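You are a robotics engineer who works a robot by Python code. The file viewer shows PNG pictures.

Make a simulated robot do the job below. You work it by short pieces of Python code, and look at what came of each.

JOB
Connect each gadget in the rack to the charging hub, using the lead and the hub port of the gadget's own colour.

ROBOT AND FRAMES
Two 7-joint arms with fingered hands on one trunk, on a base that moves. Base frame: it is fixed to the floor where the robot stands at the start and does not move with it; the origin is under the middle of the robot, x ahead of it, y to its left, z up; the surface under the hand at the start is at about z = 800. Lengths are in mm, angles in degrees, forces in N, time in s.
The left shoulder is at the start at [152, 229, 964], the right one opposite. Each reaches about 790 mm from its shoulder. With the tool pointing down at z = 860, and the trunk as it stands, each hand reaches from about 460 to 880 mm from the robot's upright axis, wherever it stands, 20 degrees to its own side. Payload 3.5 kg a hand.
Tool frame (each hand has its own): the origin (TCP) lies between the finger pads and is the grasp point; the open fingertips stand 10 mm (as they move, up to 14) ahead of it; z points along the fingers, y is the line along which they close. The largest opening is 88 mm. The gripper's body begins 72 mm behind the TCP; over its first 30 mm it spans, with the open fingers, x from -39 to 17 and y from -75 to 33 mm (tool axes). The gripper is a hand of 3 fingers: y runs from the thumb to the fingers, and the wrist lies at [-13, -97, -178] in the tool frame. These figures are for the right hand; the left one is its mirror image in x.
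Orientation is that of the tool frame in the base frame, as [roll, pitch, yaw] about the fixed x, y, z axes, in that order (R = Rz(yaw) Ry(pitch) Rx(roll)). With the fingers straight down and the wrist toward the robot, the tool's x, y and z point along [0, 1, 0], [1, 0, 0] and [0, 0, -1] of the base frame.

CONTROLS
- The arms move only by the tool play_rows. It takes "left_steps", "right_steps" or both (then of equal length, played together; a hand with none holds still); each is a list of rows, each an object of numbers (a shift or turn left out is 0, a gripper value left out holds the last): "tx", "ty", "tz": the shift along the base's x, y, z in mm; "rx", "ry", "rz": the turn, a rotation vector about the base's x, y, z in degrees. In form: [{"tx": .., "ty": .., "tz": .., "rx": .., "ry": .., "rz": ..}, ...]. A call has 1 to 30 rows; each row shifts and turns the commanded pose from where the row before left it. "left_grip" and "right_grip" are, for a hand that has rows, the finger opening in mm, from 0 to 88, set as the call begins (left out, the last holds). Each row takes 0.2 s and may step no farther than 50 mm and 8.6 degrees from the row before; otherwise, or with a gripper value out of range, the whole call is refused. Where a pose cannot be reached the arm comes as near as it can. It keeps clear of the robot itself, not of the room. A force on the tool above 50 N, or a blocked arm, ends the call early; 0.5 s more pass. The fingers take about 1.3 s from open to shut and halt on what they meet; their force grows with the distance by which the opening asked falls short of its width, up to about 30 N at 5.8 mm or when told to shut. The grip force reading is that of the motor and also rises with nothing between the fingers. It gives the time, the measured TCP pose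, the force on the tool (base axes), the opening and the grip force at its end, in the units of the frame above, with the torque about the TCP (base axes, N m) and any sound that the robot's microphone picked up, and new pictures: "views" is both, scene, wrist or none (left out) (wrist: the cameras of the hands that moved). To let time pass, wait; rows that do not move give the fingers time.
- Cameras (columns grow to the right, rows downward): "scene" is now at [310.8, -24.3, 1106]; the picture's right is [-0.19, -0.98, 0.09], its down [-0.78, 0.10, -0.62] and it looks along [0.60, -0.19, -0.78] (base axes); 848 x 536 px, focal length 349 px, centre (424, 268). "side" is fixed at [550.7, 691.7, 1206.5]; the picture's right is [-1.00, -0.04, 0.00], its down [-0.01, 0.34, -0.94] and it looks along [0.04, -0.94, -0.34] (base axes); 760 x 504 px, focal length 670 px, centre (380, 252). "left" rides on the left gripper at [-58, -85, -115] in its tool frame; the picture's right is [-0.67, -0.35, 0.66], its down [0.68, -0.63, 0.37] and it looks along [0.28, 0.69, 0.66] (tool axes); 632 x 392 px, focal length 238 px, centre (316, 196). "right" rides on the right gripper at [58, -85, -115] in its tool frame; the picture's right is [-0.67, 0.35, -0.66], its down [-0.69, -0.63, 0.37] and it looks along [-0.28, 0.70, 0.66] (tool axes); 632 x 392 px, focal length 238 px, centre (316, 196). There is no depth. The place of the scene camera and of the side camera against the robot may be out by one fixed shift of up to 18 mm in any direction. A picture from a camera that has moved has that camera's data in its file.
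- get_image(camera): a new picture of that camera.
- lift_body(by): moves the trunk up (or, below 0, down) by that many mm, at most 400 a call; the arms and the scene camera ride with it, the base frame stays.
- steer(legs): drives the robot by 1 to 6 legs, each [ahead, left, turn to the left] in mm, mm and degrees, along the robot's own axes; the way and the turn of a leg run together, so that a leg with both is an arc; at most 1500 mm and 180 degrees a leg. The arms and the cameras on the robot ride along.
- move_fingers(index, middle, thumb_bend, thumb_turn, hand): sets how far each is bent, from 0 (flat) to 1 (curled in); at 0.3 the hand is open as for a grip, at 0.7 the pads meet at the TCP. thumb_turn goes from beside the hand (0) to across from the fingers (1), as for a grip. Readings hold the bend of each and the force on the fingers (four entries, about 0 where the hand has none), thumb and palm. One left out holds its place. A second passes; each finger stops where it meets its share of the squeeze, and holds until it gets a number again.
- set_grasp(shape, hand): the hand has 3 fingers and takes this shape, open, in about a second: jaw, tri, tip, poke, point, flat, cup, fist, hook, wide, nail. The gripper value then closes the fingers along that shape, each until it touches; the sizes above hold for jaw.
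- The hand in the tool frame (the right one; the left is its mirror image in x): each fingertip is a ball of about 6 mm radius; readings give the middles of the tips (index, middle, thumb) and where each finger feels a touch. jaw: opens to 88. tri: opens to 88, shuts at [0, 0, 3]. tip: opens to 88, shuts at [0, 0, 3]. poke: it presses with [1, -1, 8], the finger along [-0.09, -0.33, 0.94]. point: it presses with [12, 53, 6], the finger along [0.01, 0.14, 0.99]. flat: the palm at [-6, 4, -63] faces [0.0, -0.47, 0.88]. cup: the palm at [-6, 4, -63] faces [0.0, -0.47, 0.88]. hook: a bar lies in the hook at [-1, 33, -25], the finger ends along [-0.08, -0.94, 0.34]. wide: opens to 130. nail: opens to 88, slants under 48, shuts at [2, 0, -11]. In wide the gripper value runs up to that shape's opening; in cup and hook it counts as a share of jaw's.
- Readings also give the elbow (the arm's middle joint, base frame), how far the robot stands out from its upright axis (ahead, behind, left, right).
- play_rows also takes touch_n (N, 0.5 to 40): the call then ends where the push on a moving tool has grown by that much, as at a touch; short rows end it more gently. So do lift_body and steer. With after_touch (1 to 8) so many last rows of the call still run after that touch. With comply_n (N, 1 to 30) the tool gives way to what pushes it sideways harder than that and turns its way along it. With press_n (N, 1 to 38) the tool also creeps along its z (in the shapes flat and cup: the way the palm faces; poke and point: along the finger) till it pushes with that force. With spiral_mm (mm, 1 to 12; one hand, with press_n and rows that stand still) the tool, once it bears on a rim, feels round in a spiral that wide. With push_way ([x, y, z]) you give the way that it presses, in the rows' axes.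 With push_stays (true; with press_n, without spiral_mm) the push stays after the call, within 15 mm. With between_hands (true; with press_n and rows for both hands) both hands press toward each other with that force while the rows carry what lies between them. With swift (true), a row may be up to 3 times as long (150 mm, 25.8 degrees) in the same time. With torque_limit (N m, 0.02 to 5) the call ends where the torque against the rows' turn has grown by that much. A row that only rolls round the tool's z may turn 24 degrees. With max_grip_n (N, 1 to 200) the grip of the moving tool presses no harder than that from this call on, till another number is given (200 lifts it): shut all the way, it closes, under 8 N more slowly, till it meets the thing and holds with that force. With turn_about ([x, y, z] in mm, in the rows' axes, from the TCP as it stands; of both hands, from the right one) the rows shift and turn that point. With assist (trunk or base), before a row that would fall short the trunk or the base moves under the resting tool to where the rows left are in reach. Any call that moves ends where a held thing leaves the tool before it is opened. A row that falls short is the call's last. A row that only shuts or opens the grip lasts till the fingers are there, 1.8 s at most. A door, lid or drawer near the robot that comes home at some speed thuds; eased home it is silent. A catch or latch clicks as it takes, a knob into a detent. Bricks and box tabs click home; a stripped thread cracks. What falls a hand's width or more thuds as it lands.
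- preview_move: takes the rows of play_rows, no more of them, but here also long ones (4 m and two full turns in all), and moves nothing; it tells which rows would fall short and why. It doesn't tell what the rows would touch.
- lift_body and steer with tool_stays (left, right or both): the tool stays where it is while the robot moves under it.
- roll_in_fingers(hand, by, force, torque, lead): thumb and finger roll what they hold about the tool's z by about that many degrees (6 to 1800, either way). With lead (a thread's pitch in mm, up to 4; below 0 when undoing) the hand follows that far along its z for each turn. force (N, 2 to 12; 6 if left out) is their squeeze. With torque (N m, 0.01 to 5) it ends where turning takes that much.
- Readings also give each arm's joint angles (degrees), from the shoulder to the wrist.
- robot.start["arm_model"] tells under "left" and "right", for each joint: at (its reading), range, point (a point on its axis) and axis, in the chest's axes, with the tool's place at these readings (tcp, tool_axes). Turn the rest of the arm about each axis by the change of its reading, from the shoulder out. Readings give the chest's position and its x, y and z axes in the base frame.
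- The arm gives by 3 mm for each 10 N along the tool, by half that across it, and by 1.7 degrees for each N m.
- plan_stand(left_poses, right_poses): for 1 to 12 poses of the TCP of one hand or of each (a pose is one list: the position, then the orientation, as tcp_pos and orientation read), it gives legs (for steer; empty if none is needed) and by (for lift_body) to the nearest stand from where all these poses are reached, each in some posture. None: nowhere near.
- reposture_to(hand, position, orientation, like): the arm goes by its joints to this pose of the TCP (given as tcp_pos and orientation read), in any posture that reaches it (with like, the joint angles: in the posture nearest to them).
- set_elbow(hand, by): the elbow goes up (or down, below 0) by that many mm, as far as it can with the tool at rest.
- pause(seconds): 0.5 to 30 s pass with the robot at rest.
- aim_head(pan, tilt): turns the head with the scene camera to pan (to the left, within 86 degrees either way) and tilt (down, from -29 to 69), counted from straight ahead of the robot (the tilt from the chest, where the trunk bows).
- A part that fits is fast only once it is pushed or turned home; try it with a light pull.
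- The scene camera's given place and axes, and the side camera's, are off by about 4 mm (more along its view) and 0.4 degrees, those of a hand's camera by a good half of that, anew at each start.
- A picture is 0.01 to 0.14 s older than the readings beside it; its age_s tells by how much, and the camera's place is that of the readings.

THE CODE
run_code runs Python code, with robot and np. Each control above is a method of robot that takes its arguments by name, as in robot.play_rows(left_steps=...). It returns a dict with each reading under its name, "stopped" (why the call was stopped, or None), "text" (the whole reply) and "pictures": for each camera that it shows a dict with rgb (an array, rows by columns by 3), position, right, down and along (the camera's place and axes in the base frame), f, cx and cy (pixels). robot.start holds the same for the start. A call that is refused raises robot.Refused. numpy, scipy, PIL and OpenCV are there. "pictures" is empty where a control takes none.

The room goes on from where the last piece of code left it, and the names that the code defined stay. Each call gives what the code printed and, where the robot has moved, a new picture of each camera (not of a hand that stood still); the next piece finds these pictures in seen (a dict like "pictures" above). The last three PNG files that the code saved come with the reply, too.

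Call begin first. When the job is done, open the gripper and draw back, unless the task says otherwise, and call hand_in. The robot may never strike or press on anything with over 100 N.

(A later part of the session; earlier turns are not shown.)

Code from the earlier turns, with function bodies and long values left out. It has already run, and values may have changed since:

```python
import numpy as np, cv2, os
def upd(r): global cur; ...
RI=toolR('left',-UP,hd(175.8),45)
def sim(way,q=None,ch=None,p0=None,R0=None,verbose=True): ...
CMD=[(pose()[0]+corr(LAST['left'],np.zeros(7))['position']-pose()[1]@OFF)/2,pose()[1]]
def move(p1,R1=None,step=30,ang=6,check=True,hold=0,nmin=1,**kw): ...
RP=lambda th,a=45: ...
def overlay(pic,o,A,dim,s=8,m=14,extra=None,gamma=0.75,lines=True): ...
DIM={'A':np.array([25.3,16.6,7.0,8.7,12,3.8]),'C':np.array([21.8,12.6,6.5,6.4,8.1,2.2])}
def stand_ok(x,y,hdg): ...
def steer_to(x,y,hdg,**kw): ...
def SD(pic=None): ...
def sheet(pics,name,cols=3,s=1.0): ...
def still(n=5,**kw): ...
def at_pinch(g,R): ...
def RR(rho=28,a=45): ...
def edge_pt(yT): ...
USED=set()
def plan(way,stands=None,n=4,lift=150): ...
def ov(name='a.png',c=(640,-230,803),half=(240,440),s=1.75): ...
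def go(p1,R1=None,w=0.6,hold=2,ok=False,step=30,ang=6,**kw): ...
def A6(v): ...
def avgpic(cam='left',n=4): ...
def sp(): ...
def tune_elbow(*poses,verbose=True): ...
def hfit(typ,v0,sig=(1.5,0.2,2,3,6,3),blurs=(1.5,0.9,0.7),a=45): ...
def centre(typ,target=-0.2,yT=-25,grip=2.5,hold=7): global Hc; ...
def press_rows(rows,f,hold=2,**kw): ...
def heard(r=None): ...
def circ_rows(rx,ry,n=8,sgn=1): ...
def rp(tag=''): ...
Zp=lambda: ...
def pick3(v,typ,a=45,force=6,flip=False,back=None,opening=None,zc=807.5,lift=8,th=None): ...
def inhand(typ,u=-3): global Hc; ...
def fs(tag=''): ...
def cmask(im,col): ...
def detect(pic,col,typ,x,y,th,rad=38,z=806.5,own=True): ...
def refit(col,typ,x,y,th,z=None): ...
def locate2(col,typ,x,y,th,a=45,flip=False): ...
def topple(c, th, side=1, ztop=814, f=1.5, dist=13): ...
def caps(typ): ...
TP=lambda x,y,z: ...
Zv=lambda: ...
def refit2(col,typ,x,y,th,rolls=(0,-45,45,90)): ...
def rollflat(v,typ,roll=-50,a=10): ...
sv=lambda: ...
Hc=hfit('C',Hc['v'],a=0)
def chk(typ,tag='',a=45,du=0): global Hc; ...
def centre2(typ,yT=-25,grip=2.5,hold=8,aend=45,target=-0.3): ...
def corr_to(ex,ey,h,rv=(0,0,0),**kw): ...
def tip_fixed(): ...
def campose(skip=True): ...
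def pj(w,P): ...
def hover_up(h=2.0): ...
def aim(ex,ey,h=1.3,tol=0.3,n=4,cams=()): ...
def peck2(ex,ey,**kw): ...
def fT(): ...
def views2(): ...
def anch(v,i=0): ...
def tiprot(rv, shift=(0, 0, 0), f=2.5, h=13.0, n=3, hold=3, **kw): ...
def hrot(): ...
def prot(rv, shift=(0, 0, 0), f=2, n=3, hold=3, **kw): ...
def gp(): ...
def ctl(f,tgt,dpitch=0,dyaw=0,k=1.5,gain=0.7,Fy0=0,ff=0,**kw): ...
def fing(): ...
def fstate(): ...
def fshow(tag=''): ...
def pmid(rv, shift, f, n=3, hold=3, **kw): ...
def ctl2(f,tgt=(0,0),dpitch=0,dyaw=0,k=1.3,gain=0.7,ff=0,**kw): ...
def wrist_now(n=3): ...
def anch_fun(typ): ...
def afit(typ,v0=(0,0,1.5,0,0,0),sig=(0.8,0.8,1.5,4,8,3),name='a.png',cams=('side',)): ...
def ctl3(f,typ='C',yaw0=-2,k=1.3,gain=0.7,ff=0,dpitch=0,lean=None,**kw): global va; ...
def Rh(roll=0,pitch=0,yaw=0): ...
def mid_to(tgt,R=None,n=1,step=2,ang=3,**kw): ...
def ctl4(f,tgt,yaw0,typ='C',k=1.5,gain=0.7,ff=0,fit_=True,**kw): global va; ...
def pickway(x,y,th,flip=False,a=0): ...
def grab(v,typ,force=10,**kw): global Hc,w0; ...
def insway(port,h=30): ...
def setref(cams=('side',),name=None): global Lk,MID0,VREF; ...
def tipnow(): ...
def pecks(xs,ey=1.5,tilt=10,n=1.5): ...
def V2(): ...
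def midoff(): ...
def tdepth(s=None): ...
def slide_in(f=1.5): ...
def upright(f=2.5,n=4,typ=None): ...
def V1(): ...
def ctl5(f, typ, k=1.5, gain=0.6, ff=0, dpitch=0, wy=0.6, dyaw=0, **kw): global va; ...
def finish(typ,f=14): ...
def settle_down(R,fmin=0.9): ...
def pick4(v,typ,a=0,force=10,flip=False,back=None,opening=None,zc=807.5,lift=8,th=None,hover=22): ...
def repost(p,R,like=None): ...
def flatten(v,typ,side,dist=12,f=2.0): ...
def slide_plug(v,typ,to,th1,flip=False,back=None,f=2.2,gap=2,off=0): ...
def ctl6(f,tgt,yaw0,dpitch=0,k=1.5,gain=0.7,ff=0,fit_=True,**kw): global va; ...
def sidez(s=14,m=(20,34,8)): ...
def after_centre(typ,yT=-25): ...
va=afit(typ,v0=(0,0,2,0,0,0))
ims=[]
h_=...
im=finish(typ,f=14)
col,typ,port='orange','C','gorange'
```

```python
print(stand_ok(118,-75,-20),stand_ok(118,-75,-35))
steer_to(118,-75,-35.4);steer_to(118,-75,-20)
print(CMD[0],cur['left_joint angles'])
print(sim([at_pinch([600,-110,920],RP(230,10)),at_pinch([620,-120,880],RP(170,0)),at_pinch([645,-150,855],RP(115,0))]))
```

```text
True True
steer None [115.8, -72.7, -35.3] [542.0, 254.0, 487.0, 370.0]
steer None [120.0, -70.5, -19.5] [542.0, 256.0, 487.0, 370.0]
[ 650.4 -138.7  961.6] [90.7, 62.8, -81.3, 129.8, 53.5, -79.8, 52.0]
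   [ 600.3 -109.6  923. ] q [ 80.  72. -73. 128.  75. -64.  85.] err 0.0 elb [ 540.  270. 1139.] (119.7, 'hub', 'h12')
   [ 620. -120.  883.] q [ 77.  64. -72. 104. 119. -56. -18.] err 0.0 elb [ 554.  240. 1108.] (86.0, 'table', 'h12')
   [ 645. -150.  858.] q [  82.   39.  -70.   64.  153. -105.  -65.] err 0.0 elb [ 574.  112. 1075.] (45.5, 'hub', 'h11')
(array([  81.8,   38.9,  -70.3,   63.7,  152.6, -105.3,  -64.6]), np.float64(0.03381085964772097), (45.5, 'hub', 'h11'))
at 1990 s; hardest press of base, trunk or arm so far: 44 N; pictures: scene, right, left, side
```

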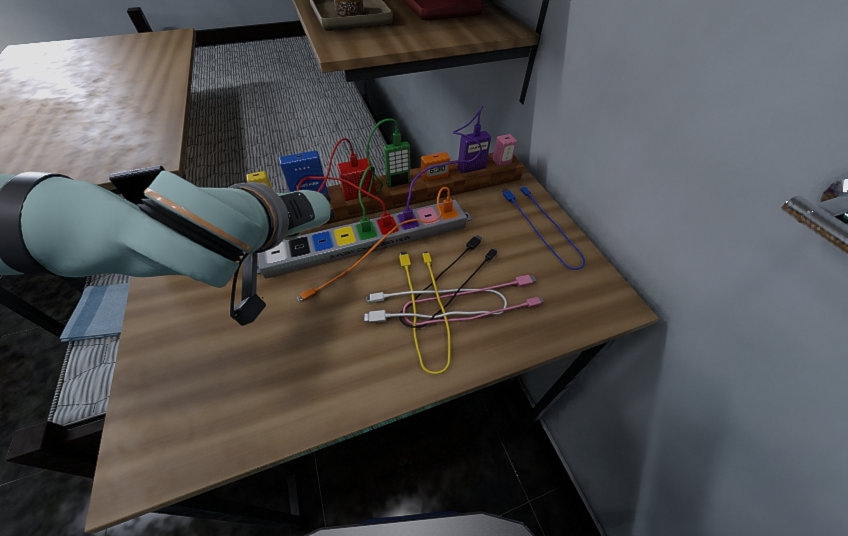

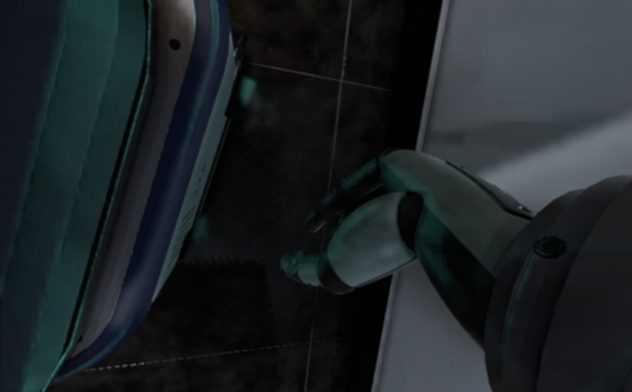

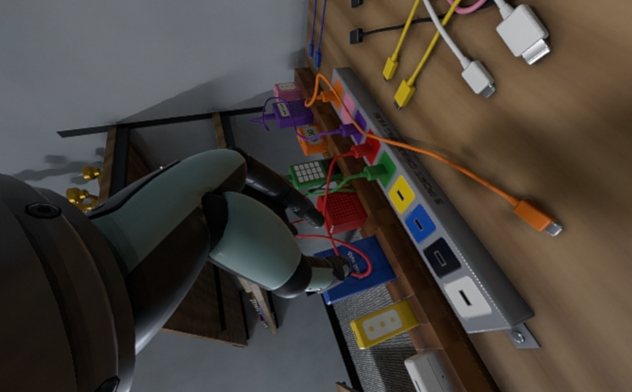

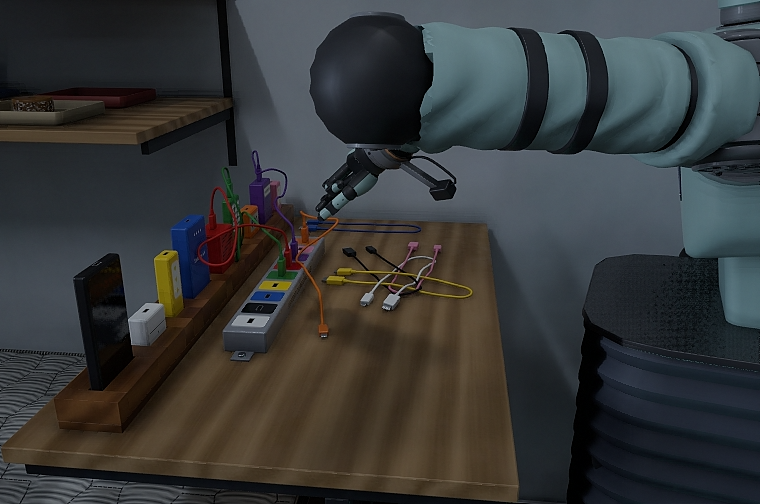

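```python
go(*at_pinch([600,-110,920],RP(230,10)),left_grip=22,max_grip_n=200);go(*at_pinch([620,-120,880],RP(170,0)))
go(*at_pinch([640,-150,857],RP(130,0)),w=0.8)
v,im=refit2('orange','C',643,-99,100,rolls=(0,45,-45));print(v.round(1),DSC,cur['left_joint angles'])
sheet(im,'a.png',3)
```

```text
detect 0.93 [648.1 -99.7] 100
  roll0 0 iou 0.759 [647.6 -99.5 803.2 100.4   0.9   0.5]
  roll0 45 iou 0.768 [647.5 -99.8 803.   99.3   4.1  15.5]
  roll0 -45 iou 0.760 [647.5 -99.7 803.2 103.6   5.3 -24.3]
[647.5 -99.8 803.   99.3   4.1  15.5] 0.9308501482009888 [77.9, 44.9, -66.7, 75.1, 144.2, -92.2, -54.2]
at 1998 s; hardest press of base, trunk or arm so far: 44 N; pictures: scene, left, side, a.png
```

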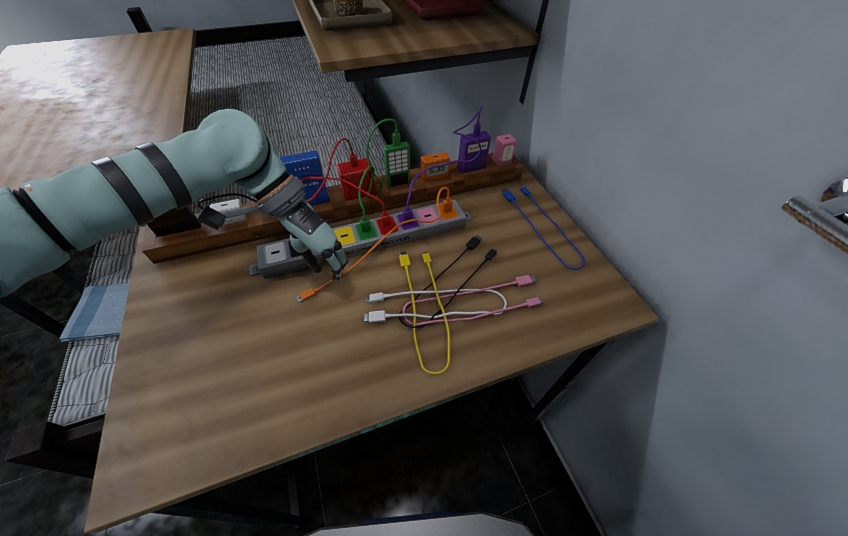

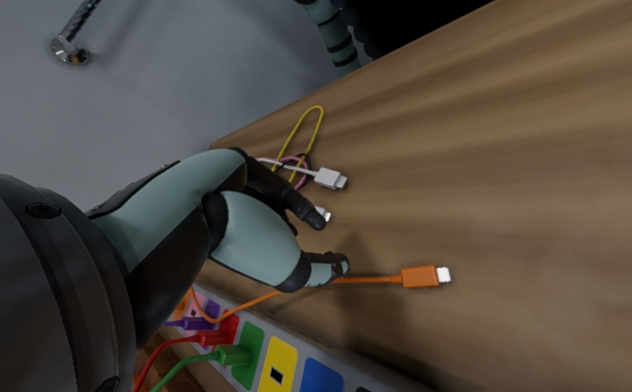

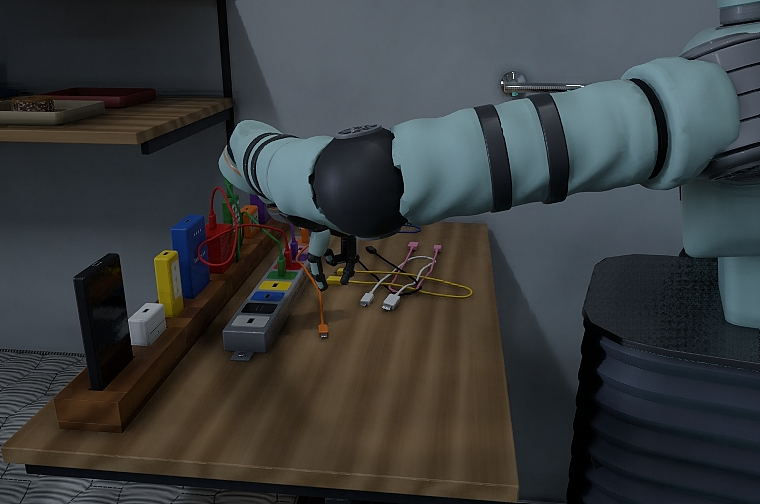

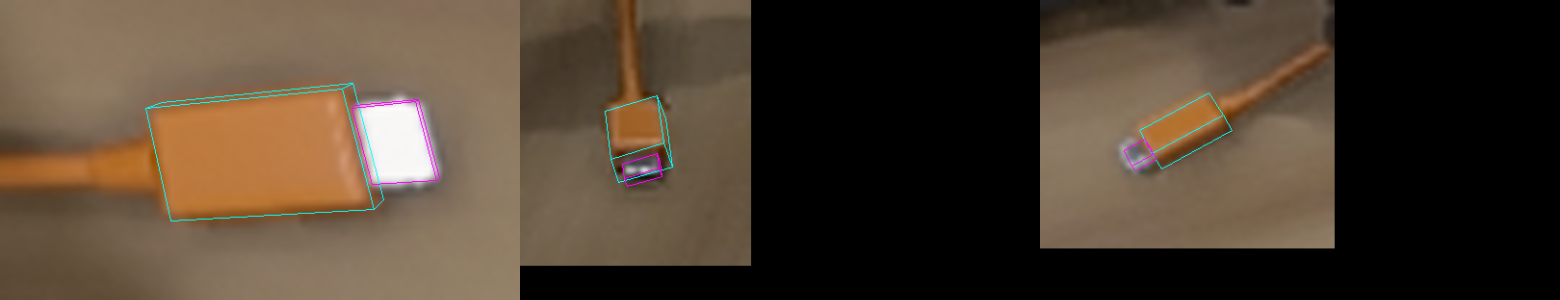

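```python
v=np.array([647.6,-99.5,803.5,100.4,0,0])
way=pickway(647.6,-99.5,102)
print(sim(way))
tune_elbow(way[1],tuple(CMD))
print(sim(way))
```

```text
[ 650.3 -112.2  860.5] q [  81.   41.  -69.   63.  157. -119.  -70.] err 0.0 elb [ 574.  122. 1076.] (44.5, 'hub', 'h11')
   [ 650.3 -112.2  810.5] q [  77.   37.  -69.   58.  151. -116.  -76.] err 0.0 elb [ 568.  112. 1047.] (13.5, 'table', 'h12')
(array([  76.7,   36.8,  -68.8,   58.4,  151.1, -115.6,  -75.5]), np.float64(0.011384533122352079), (13.5, 'table', 'h12'))
elbow: q3 -50 score 20 dz -43 [  70   41  -52   75  138 -103  -46] 1029
   [ 650.3 -112.2  860.5] q [  76.   38.  -57.   63.  154. -128.  -61.] err 0.0 elb [ 569.  120. 1047.] (44.5, 'hub', 'h11')
   [ 650.3 -112.2  810.5] q [  71.   34.  -55.   58.  146. -126.  -67.] err 0.0 elb [ 560.  110. 1019.] (13.5, 'table', 'h12')
(array([  71.3,   33.9,  -55.2,   58.4,  146. , -125.7,  -67.5]), np.float64(0.010595217940139283), (13.5, 'table', 'h12'))
at 1999 s; hardest press of base, trunk or arm so far: 44 N; pictures: scene, side
```

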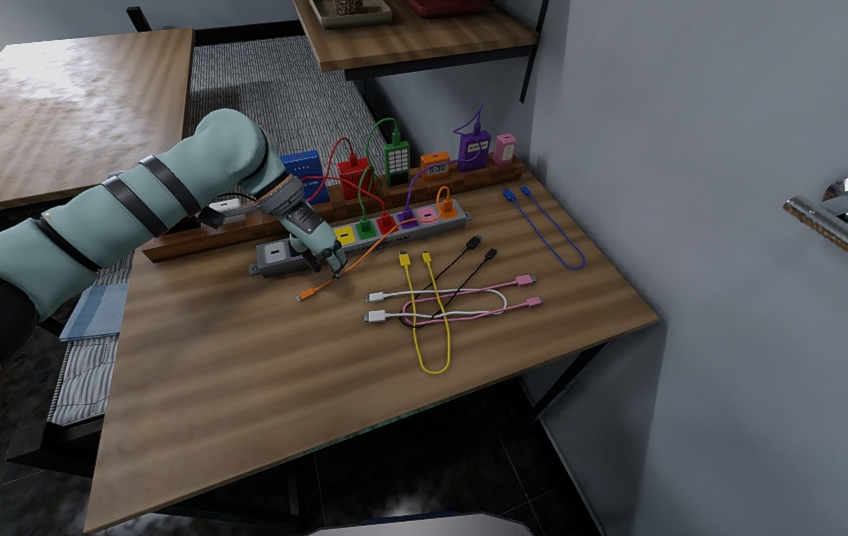

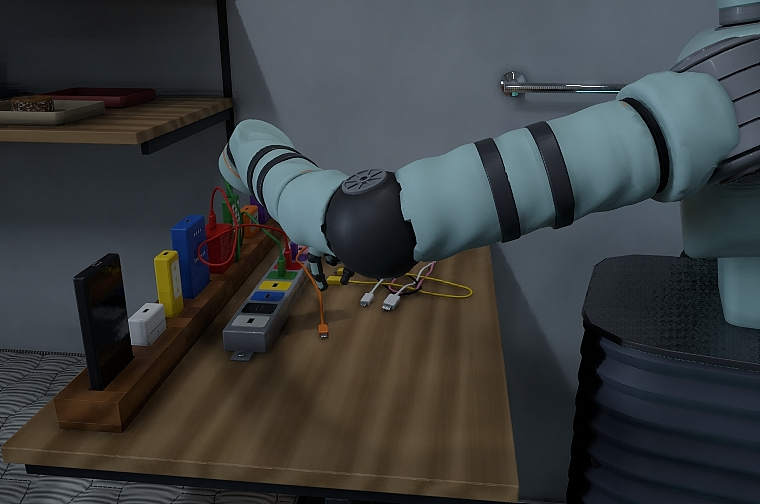

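```python
grab(v,'C',force=8,th=101.5);ims=[Zv()]
go(CMD[0]+[0,-10,25],step=8);go(*at_pinch([630,-150,860],RP(150,0)),step=12);chk('C','150',0);ims.append(Zv())
steer_to(70,-115,-18,tool_stays='left')
go(*at_pinch([640,-160,865],RP(230,0)),step=12);chk('C','230',0);ims.append(Zv())
sheet(ims,'a.png',3)
```

```text
down: pinch z 807.5 [-0.07, 0.26, 1.38] [0.9, 0.0, 0.1, 0.1, 0.1, 0.0]
shut t 2008.4 ff 8.7 7.3 gf 7.9 w 10.7 tips [-0.5, 9.8, 2.9] [0.0, -9.5, 1.6] bend [0.65, 1.0, 0.65, 1.0]
lifted t 2009.5 ff 7.2 7.2 gf 8.3 w 10.3 tips [-0.5, 9.8, 2.9] [-1.2, -9.8, 1.7] bend [0.66, 1.0, 0.66, 1.0]
hand [ 1.9  0.7 -3.1 -3.9 -5.6 -3.8] [[-0.5, 9.8, 2.9], [7.8, -2.4, -49.7], [-1.2, -9.8, 1.7]]
STOPPED stopped in row 4 (left hand): the held thing left the tool; the commanded pose is now the measured one
Traceback (most recent call last):
  File "code278", line 2, in <module>
    go(CMD[0]+[0,-10,25],step=8);go(*at_pinch([630,-150,860],RP(150,0)),step=12);chk('C','150',0);ims.append(Zv())
    ~~^^^^^^^^^^^^^^^^^^^^^^^^^^
  File "code80", line 15, in go
    raise RuntimeError('stopped: '+r['stopped'])
RuntimeError: stopped: stopped in row 4 (left hand): the held thing left the tool; the commanded pose is now the measured one
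at 2011 s; hardest press of base, trunk or arm so far: 44 N; pictures: scene, left, side
```

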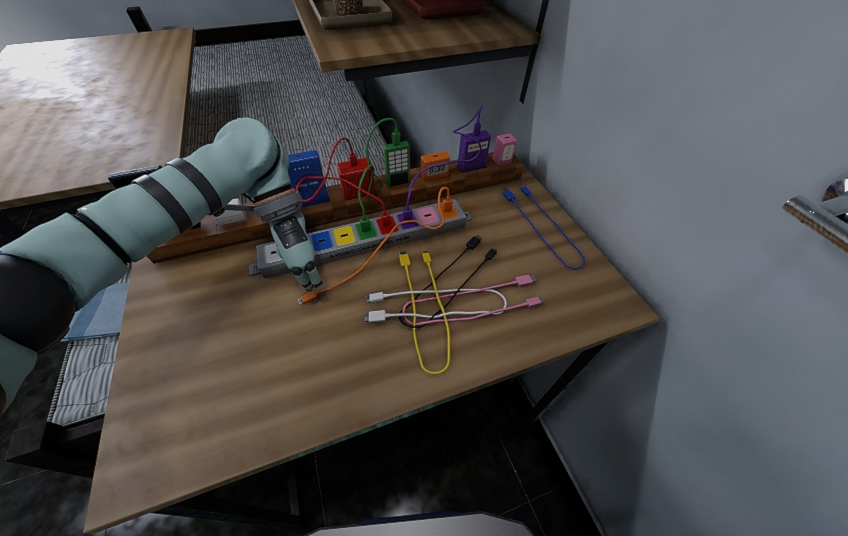

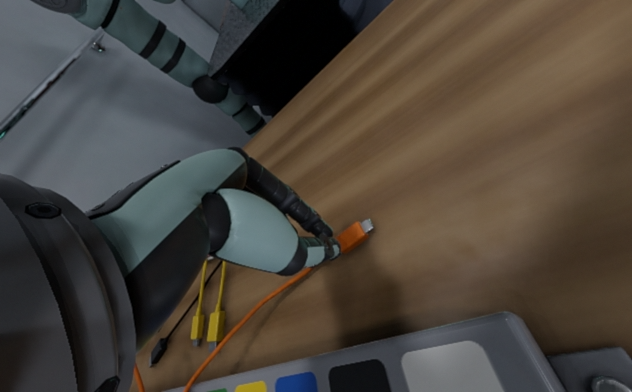

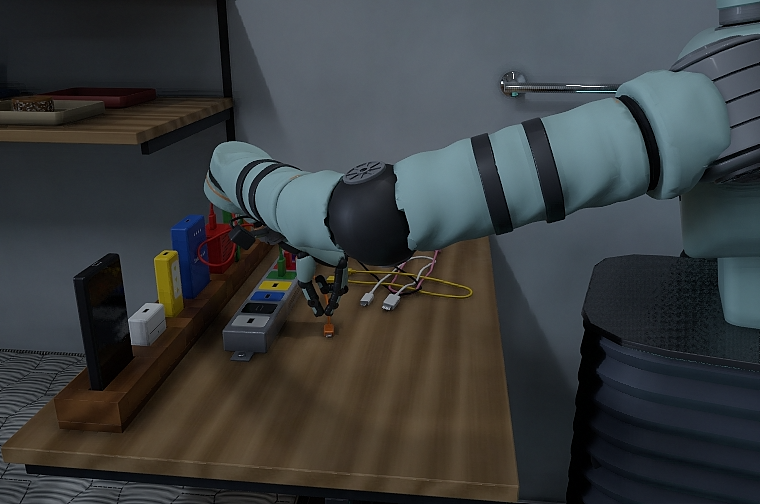

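```python
still(4,left_grip=22,max_grip_n=200)
go(*at_pinch([640,-150,857],RP(130,0)),w=0.8)
v,im=refit2('orange','C',641,-101,98,rolls=(0,45,-45));print(v.round(1),DSC,cur['left_joint angles'])
q=SD(avgpic('side',3));sheet(im+[overlay(q,v[:3],A6(v),DIM['C'],s=14,m=8,gamma=0.6,lines=False)],'a.png',4)
```

```text
detect 0.91 [641.6 -99.9] 93
  roll0 0 iou 0.748 [640.5 -99.7 803.3  95.9  -0.7   1.4]
  roll0 45 iou 0.754 [ 640.2 -100.1  803.2   94.8    4.7   25.5]
  roll0 -45 iou 0.743 [640.5 -99.7 803.9  98.5   2.2 -22.6]
[ 640.2 -100.1  803.2   94.8    4.7   25.5] 0.9067793488502502 [70.5, 40.5, -51.8, 74.5, 137.7, -103.5, -45.5]
at 2014 s; hardest press of base, trunk or arm so far: 44 N; pictures: scene, left, side, a.png
```

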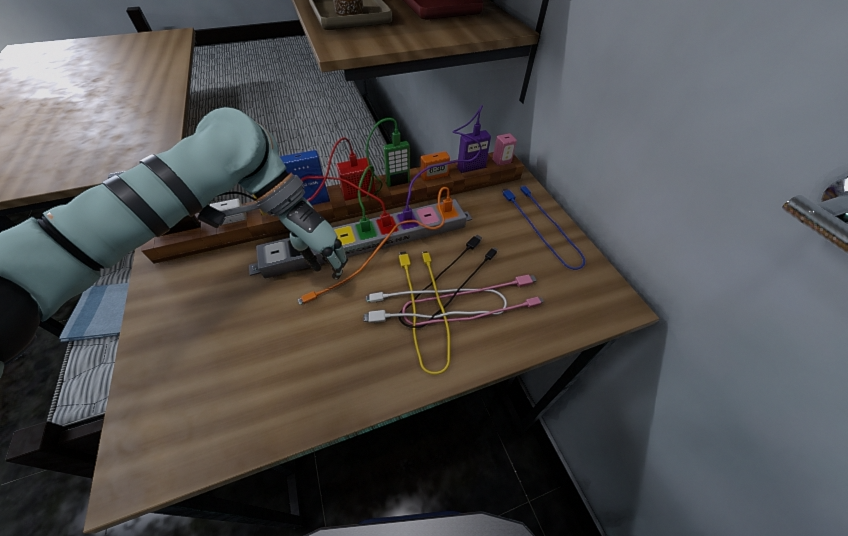

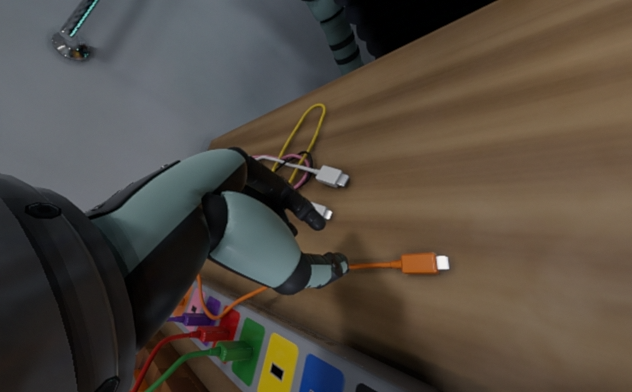

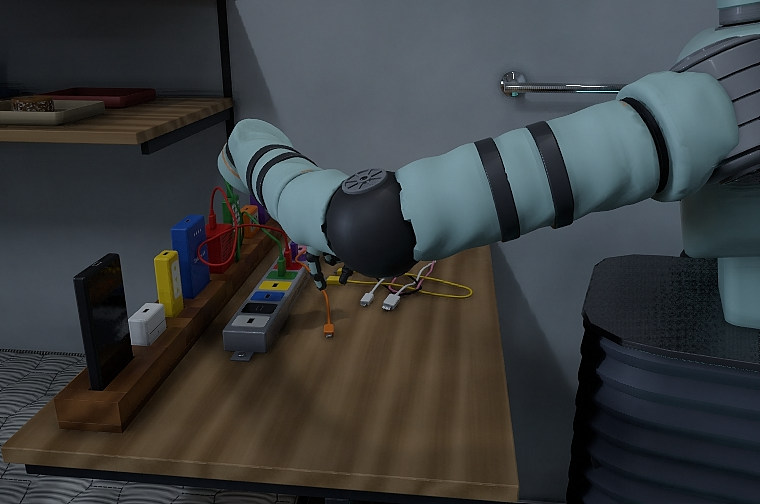

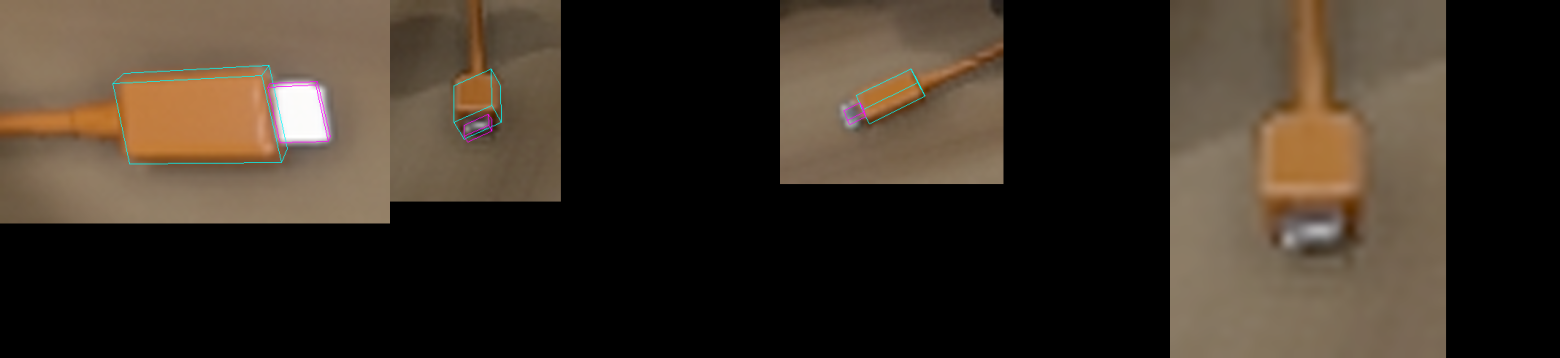

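```python
v=np.array([640.5,-99.7,803.4,95.9,0,0])
def grab2(v,typ,force,**kw):
    global Hc
    grab(v,typ,force=force,lift=5,**kw);im=[Zv()]
    for i in range(2):
        still(4);chk(typ,'wait',0);im.append(Zv())
    return im
ims=grab2(v,'C',7,th=99)
print(cur['left_joint angles'])
sheet(ims,'a.png',3)
```

```text
down: pinch z 807.2 [0.69, 0.63, 1.85] [1.9, 0.1, 0.1, 0.1, 0.0, 0.1]
shut t 2026.3 ff 8.5 6.8 gf 6.8 w 8.6 tips [-1.1, 8.0, 3.8] [-1.1, -12.0, 1.1] bend [0.67, 1.0, 0.64, 1.0]
lifted t 2027.2 ff 6.5 6.5 gf 6.9 w 8.5 tips [-0.8, 9.3, 3.8] [-2.5, -11.9, 2.9] bend [0.66, 1.0, 0.64, 1.0]
hand [ 0.5 -0.9 -3.9  1.3 -4.6  0.1] [[-0.8, 9.3, 3.8], [7.0, -0.3, -48.8], [-2.5, -11.9, 2.9]]
wait t 2028.7 ff 6.7 gf 7.0 w 8.4 hand [ 0.5 -0.8 -3.9 -1.  -4.8 -0.2] tips [-0.8, 9.3, 3.8] [-1.7, -12.1, 1.7]
wait t 2029.7 ff 6.7 gf 7.2 w 7.8 hand [-0.5 -0.6 -3.8 -1.8 -1.6 -2.4] tips [-0.8, 9.3, 3.8] [0.7, -11.2, 1.9]
[71.0, 35.4, -55.9, 63.0, 147.1, -126.3, -66.6]
at 2030 s; hardest press of base, trunk or arm so far: 44 N; pictures: scene, left, side, a.png
```

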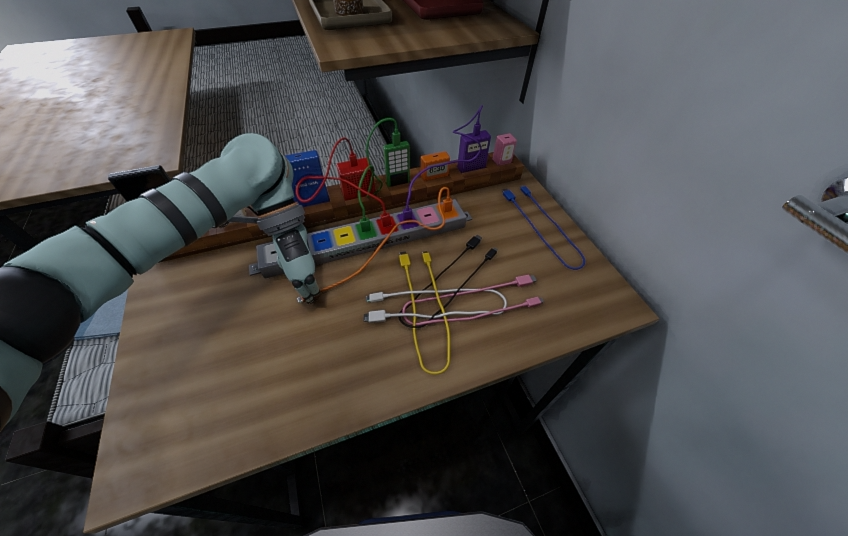

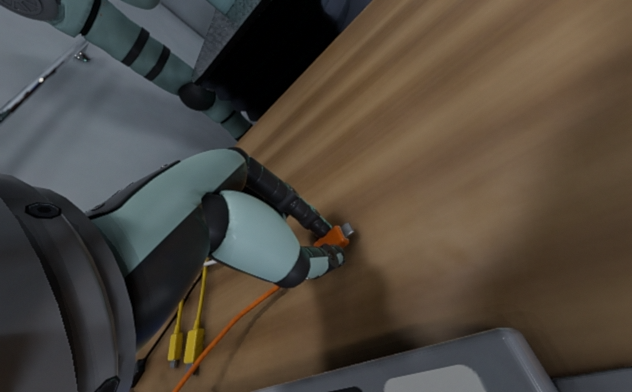

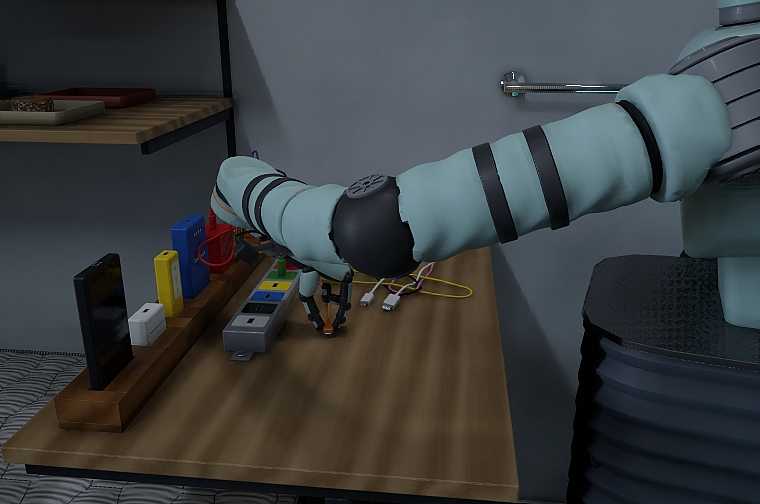

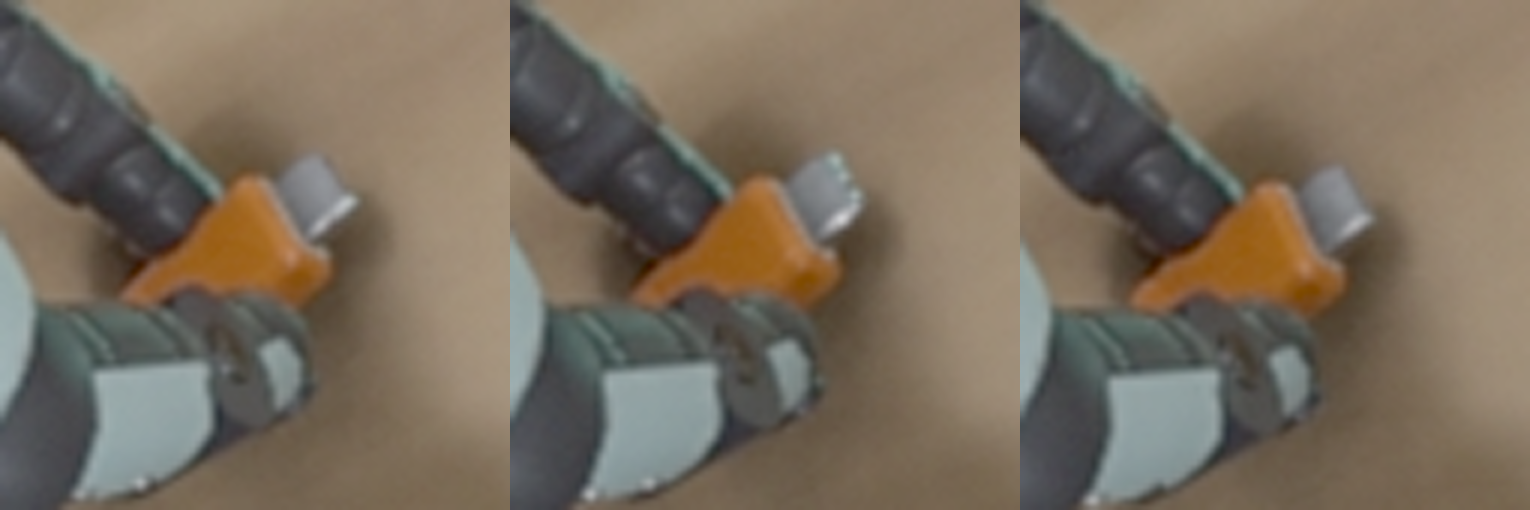

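```python
ims=[]
for th_,p_ in ((120,[632,-115,820]),(150,[625,-122,824]),(185,[625,-128,828])):
    go(*at_pinch(p_,RP(th_,0)),step=6,ang=5);v_=chk('C',str(th_),0);ims.append(Zv())
    if v_[2]<-5: break
sheet(ims,'a.png',3);print(cur['left_joint angles'])
R0,uc=RR(28,0)
print(sim([at_pinch([640,-135,850],RP(230,0)),at_pinch(edge_pt(-85)+uc*20,R0),at_pinch(edge_pt(-85)+uc*5,RR(28,45)[0])]))
```

```text
120 t 2031.2 ff 6.7 gf 6.9 w 7.9 hand [ 0.2 -0.7 -4.5 -3.4 -8.7 -3. ] tips [-0.8, 9.3, 3.8] [-1.6, -11.4, 1.9]
150 t 2033.4 ff 6.8 gf 6.6 w 7.9 hand [  0.1  -0.7  -4.7  -4.1 -11.2  -3. ] tips [-0.8, 9.3, 3.8] [-1.6, -11.4, 1.9]
185 t 2035.4 ff 6.7 gf 7.0 w 7.9 hand [-0.1 -0.6 -4.3 -5.9 -5.6 -1.4] tips [-0.8, 9.3, 3.8] [-1.6, -11.4, 1.9]
[53.8, 54.1, -48.1, 106.2, 93.0, -67.0, 6.3]
   [ 640. -135.  853.] q [ 57.  50. -51. 115.  66. -87.  75.] err 0.0 elb [ 535.  220. 1001.] (39.7, 'table', 'h12')
   [ 695.4 -136.3  850.6] q [  49.   36.  -53.  111.   24. -110.  115.] err 0.0 elb [504. 173. 930.] (28.1, 'hub', 'h12')
   [ 703.  -134.7  836.6] q [ 37.  53. -51. 107. -15. -40. 135.] err 0.1 elb [473. 274. 948.] (8.4, 'hub', 'h10')
(array([ 37. ,  52.5, -51.2, 107.4, -15. , -39.9, 134.7]), np.float64(0.12491752920044338), (8.4, 'hub', 'h10'))
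at 2035 s; hardest press of base, trunk or arm so far: 44 N; pictures: scene, left, side, a.png
```

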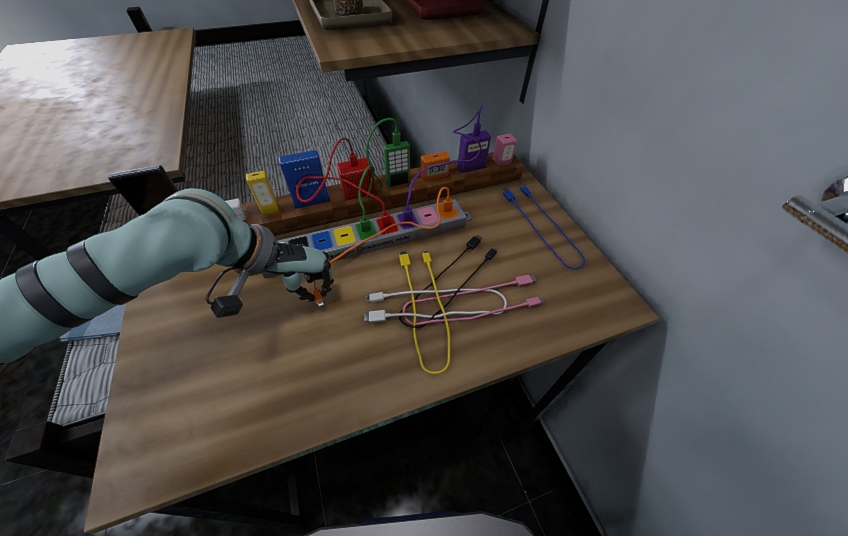

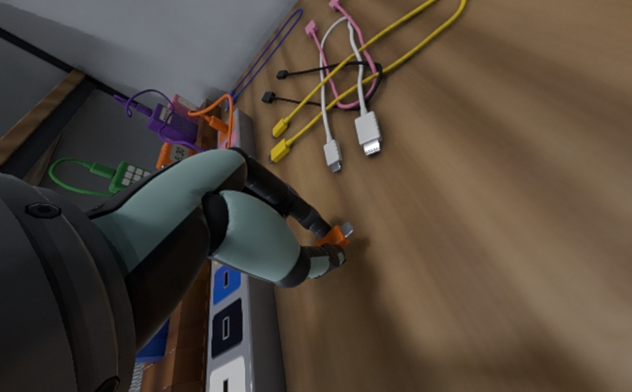

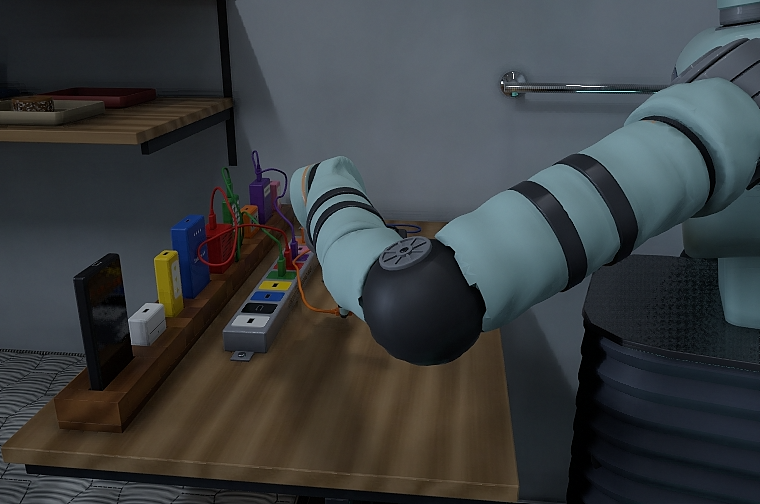

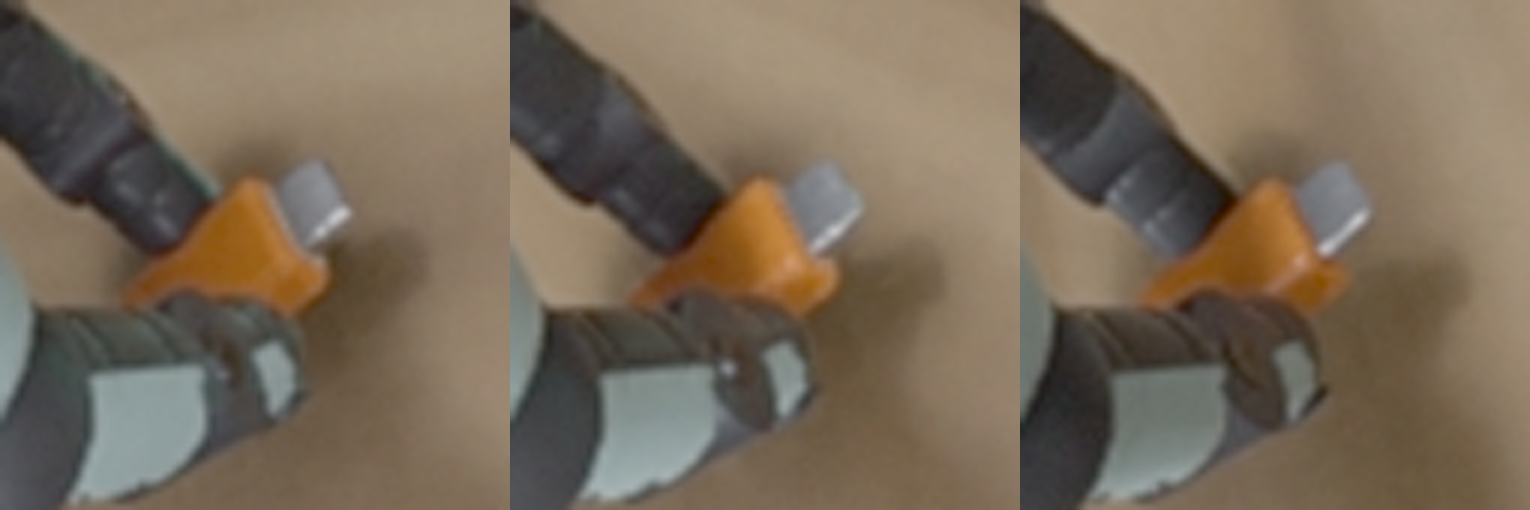

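```python
go(*at_pinch([640,-135,845],RP(230,0)),step=8,ang=5);v_=chk('C','230',0)
ims=centre2('C',yT=-85)
def more_centre(typ,ims,lim=-1.0):
    uc=RR(28)[1];v=Hc['v']
    for i in range(3):
        if v[2]>lim: break
        move(CMD[0]-uc*0.8,step=0.5,hold=2,views='wrist');F=np.array(cur['left_mean force'])@uc;v=chk(typ,'F %.1f'%F,45,0.4);ims.append(Zv())
        if F>6: break
more_centre('C',ims)
sheet(ims,'a.png',4)
```

```text
230 t 2038.5 ff 6.5 gf 7.0 w 7.9 hand [ 0.3 -0.5 -4.1 -8.6 -3.7 -0.6] tips [-0.8, 9.3, 3.8] [-1.6, -11.4, 1.9]
elbow 998.3 -> 1068.7 
over t 2043.1 ff 6.5 gf 7.0 w 7.8 hand [ -0.1  -0.4  -4.8 -11.   -7.7  -0.9] tips [-0.8, 9.3, 3.8] [-1.6, -11.4, 1.9]
contact at -0.9
loose t 2048.0 ff 3.2 gf 2.6 w 7.2 hand [-0.8 -0.3 -5.1 -8.  -3.4 -1. ] tips [-0.9, 10.4, 3.5] [-0.9, -11.6, 2.1]
a 11 F 3.1 t 2049.3 ff 3.1 gf 2.3 w 8.0 hand [-0.1 -0.3 -4.4 -6.7 -3.1 -2.4] tips [-0.5, 9.9, 4.0] [-0.1, -12.8, 1.7]
a 22 F 3.2 t 2050.6 ff 2.9 gf 2.2 w 8.1 hand [-0.1 -0.3 -2.8 -7.  -4.8 -6.1] tips [-0.5, 9.9, 4.0] [-0.1, -12.8, 1.7]
a 33 F 3.8 t 2052.1 ff 3.1 gf 2.1 w 8.1 hand [ 0.3 -0.4 -0.6 -6.   0.2 -3.3] tips [-0.5, 9.9, 4.0] [-1.4, -13.2, 3.4]
a 45 F 3.0 t 2053.3 ff 3.3 gf 2.7 w 8.2 hand [-0.  -0.5  1.2 -6.2  0.  -3.8] tips [-0.5, 9.9, 4.0] [-1.4, -13.2, 3.4]
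at 2053 s; hardest press of base, trunk or arm so far: 44 N; pictures: scene, left, side, a.png
```

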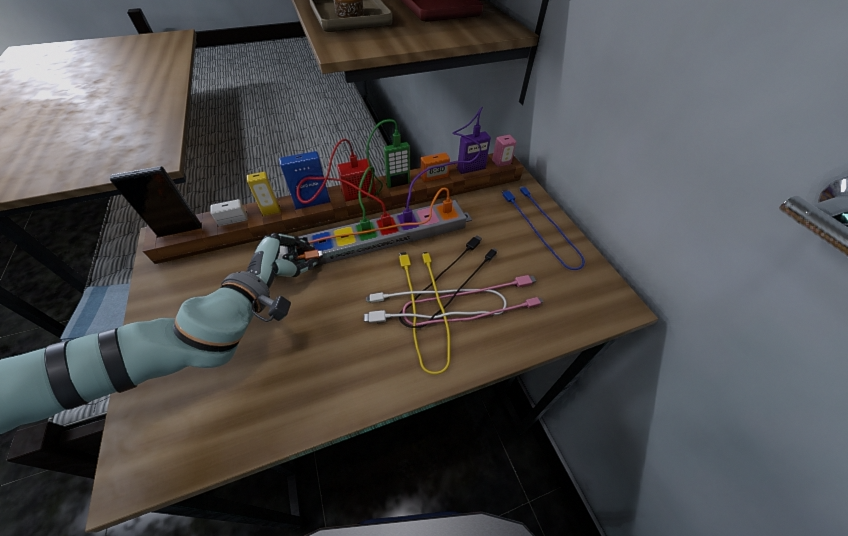

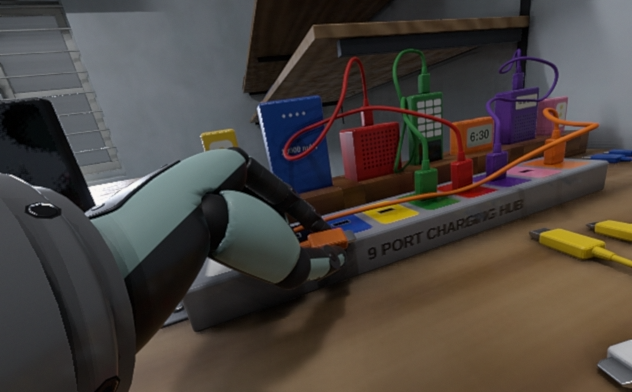

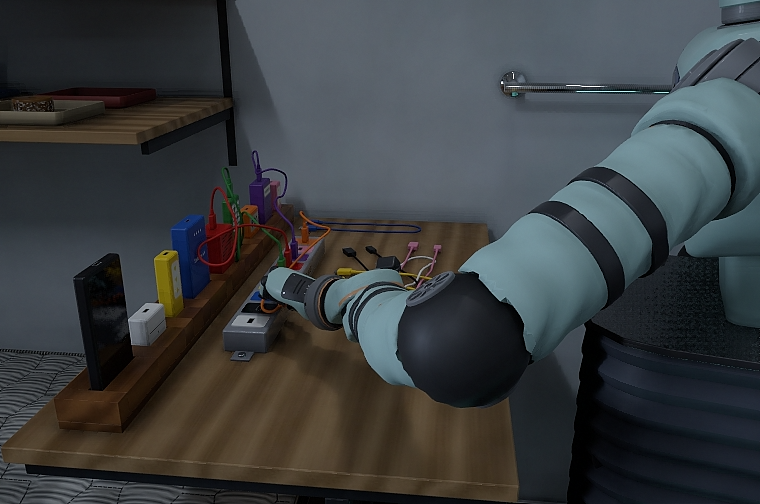

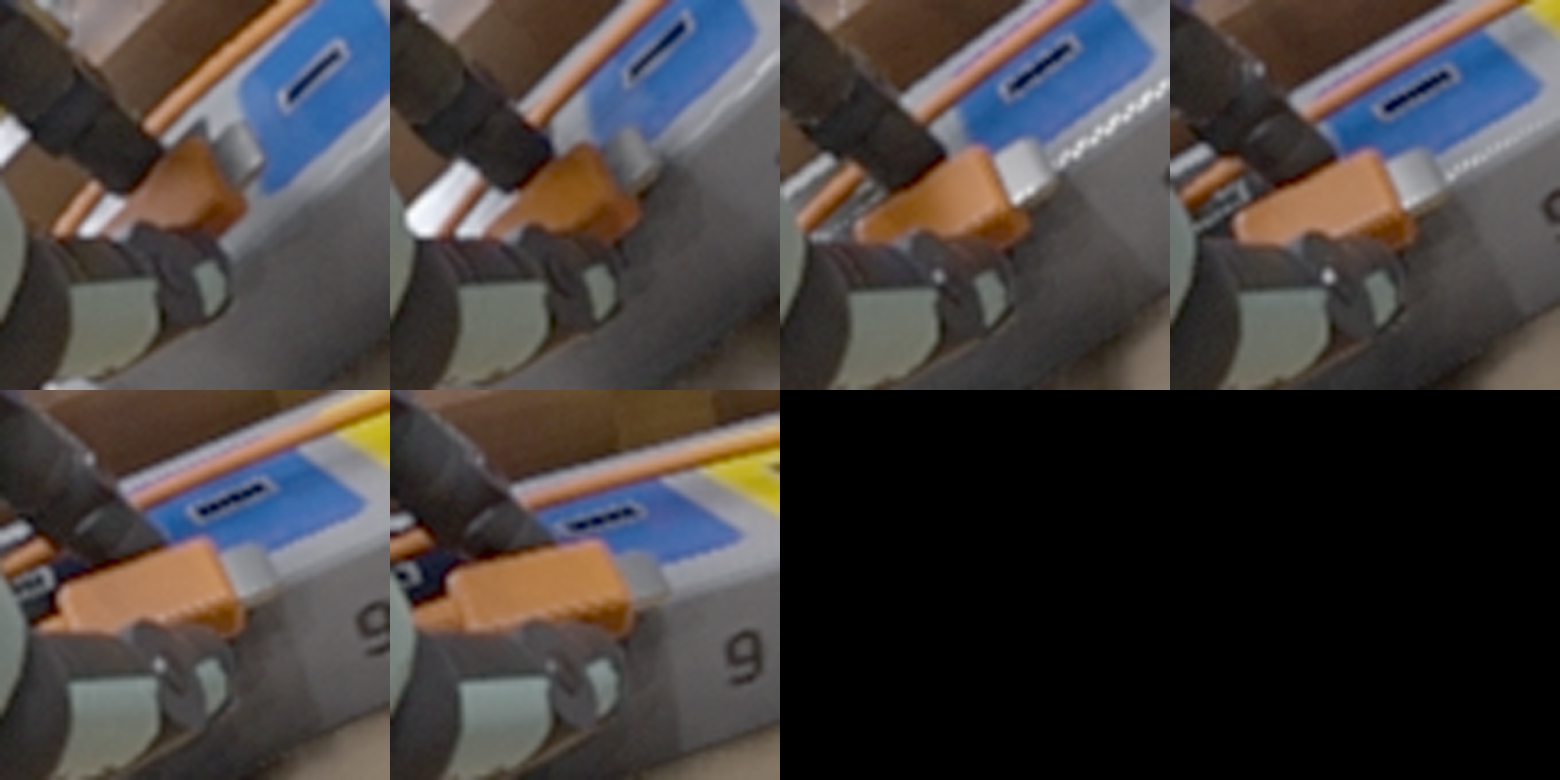

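```python
after_centre('C',-85)
go(*at_pinch([640,-240,935],RI));chk('C','RI')
go(*at_pinch([650,-370,960],RI),step=15);chk('C','mid')
plan(insway('gorange'),stands=[(x,y,h) for x in (100,130) for y in (-100,-130,-160) for h in (-30,-40,-50)],n=8)
```

```text
up t 2056.1 ff 7.6 gf 7.3 w 7.1 hand [-0.1 -0.5  1.  -7.4 -3.6 -3.8] tips [-0.5, 9.9, 4.0] [-1.6, -12.3, 2.1]
elbow 986.2 -> 1055.7 
high t 2058.9 ff 7.5 gf 7.9 w 7.0 hand [ 0.4 -0.5  0.7 -2.7 -1.4 -0.3] tips [-0.5, 9.9, 4.0] [-1.6, -12.3, 2.1]
RI t 2065.0 ff 7.9 gf 7.7 w 8.7 hand [-0.5 -0.5  0.6  1.5  2.9 -1.2] tips [-0.5, 9.9, 4.0] [0.6, -10.9, 2.1]
mid t 2068.3 ff 7.9 gf 7.5 w 8.7 hand [-0.5 -0.4  1.  -1.4 -2.2 -1.4] tips [-0.5, 9.9, 4.0] [0.6, -10.9, 2.1]
   (80, (130, -130, -50), array([ 57.,  63., -45.,  91.,  52., -56.,   5.]), array([ 58.,  63., -44.,  83.,  69., -51.,   5.]))
   (78, (100, -130, -50), array([ 59.,  62., -45.,  83.,  56., -51.,  -3.]), array([ 60.,  62., -45.,  75.,  75., -48.,  -4.]))
   (78, (130, -100, -50), array([ 60.,  58., -45.,  85.,  52., -57.,   3.]), array([ 61.,  57., -43.,  77.,  68., -53.,   3.]))
   (76, (100, -160, -50), array([ 56.,  68., -45.,  89.,  56., -49.,  -1.]), array([ 57.,  68., -46.,  80.,  76., -45.,  -4.]))
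   (72, (130, -160, -50), array([ 54.,  69., -45.,  96.,  53., -54.,   7.]), array([ 55.,  69., -45.,  88.,  70., -48.,   6.]))
   (71, (130, -160, -40), array([ 63.,  51., -45.,  85.,  54., -57.,  -5.]), array([ 64.,  50., -43.,  76.,  70., -54.,  -4.]))
   (70, (100, -100, -50), array([ 62.,  57., -45.,  77.,  55., -52.,  -5.]), array([ 63.,  56., -44.,  68.,  73., -50.,  -6.]))
   (68, (100, -160, -40), array([ 65.,  50., -45.,  77.,  57., -52., -13.]), array([ 66.,  48., -43.,  67.,  76., -52., -13.]))
at 2068 s; hardest press of base, trunk or arm so far: 44 N; pictures: scene, left, side
```

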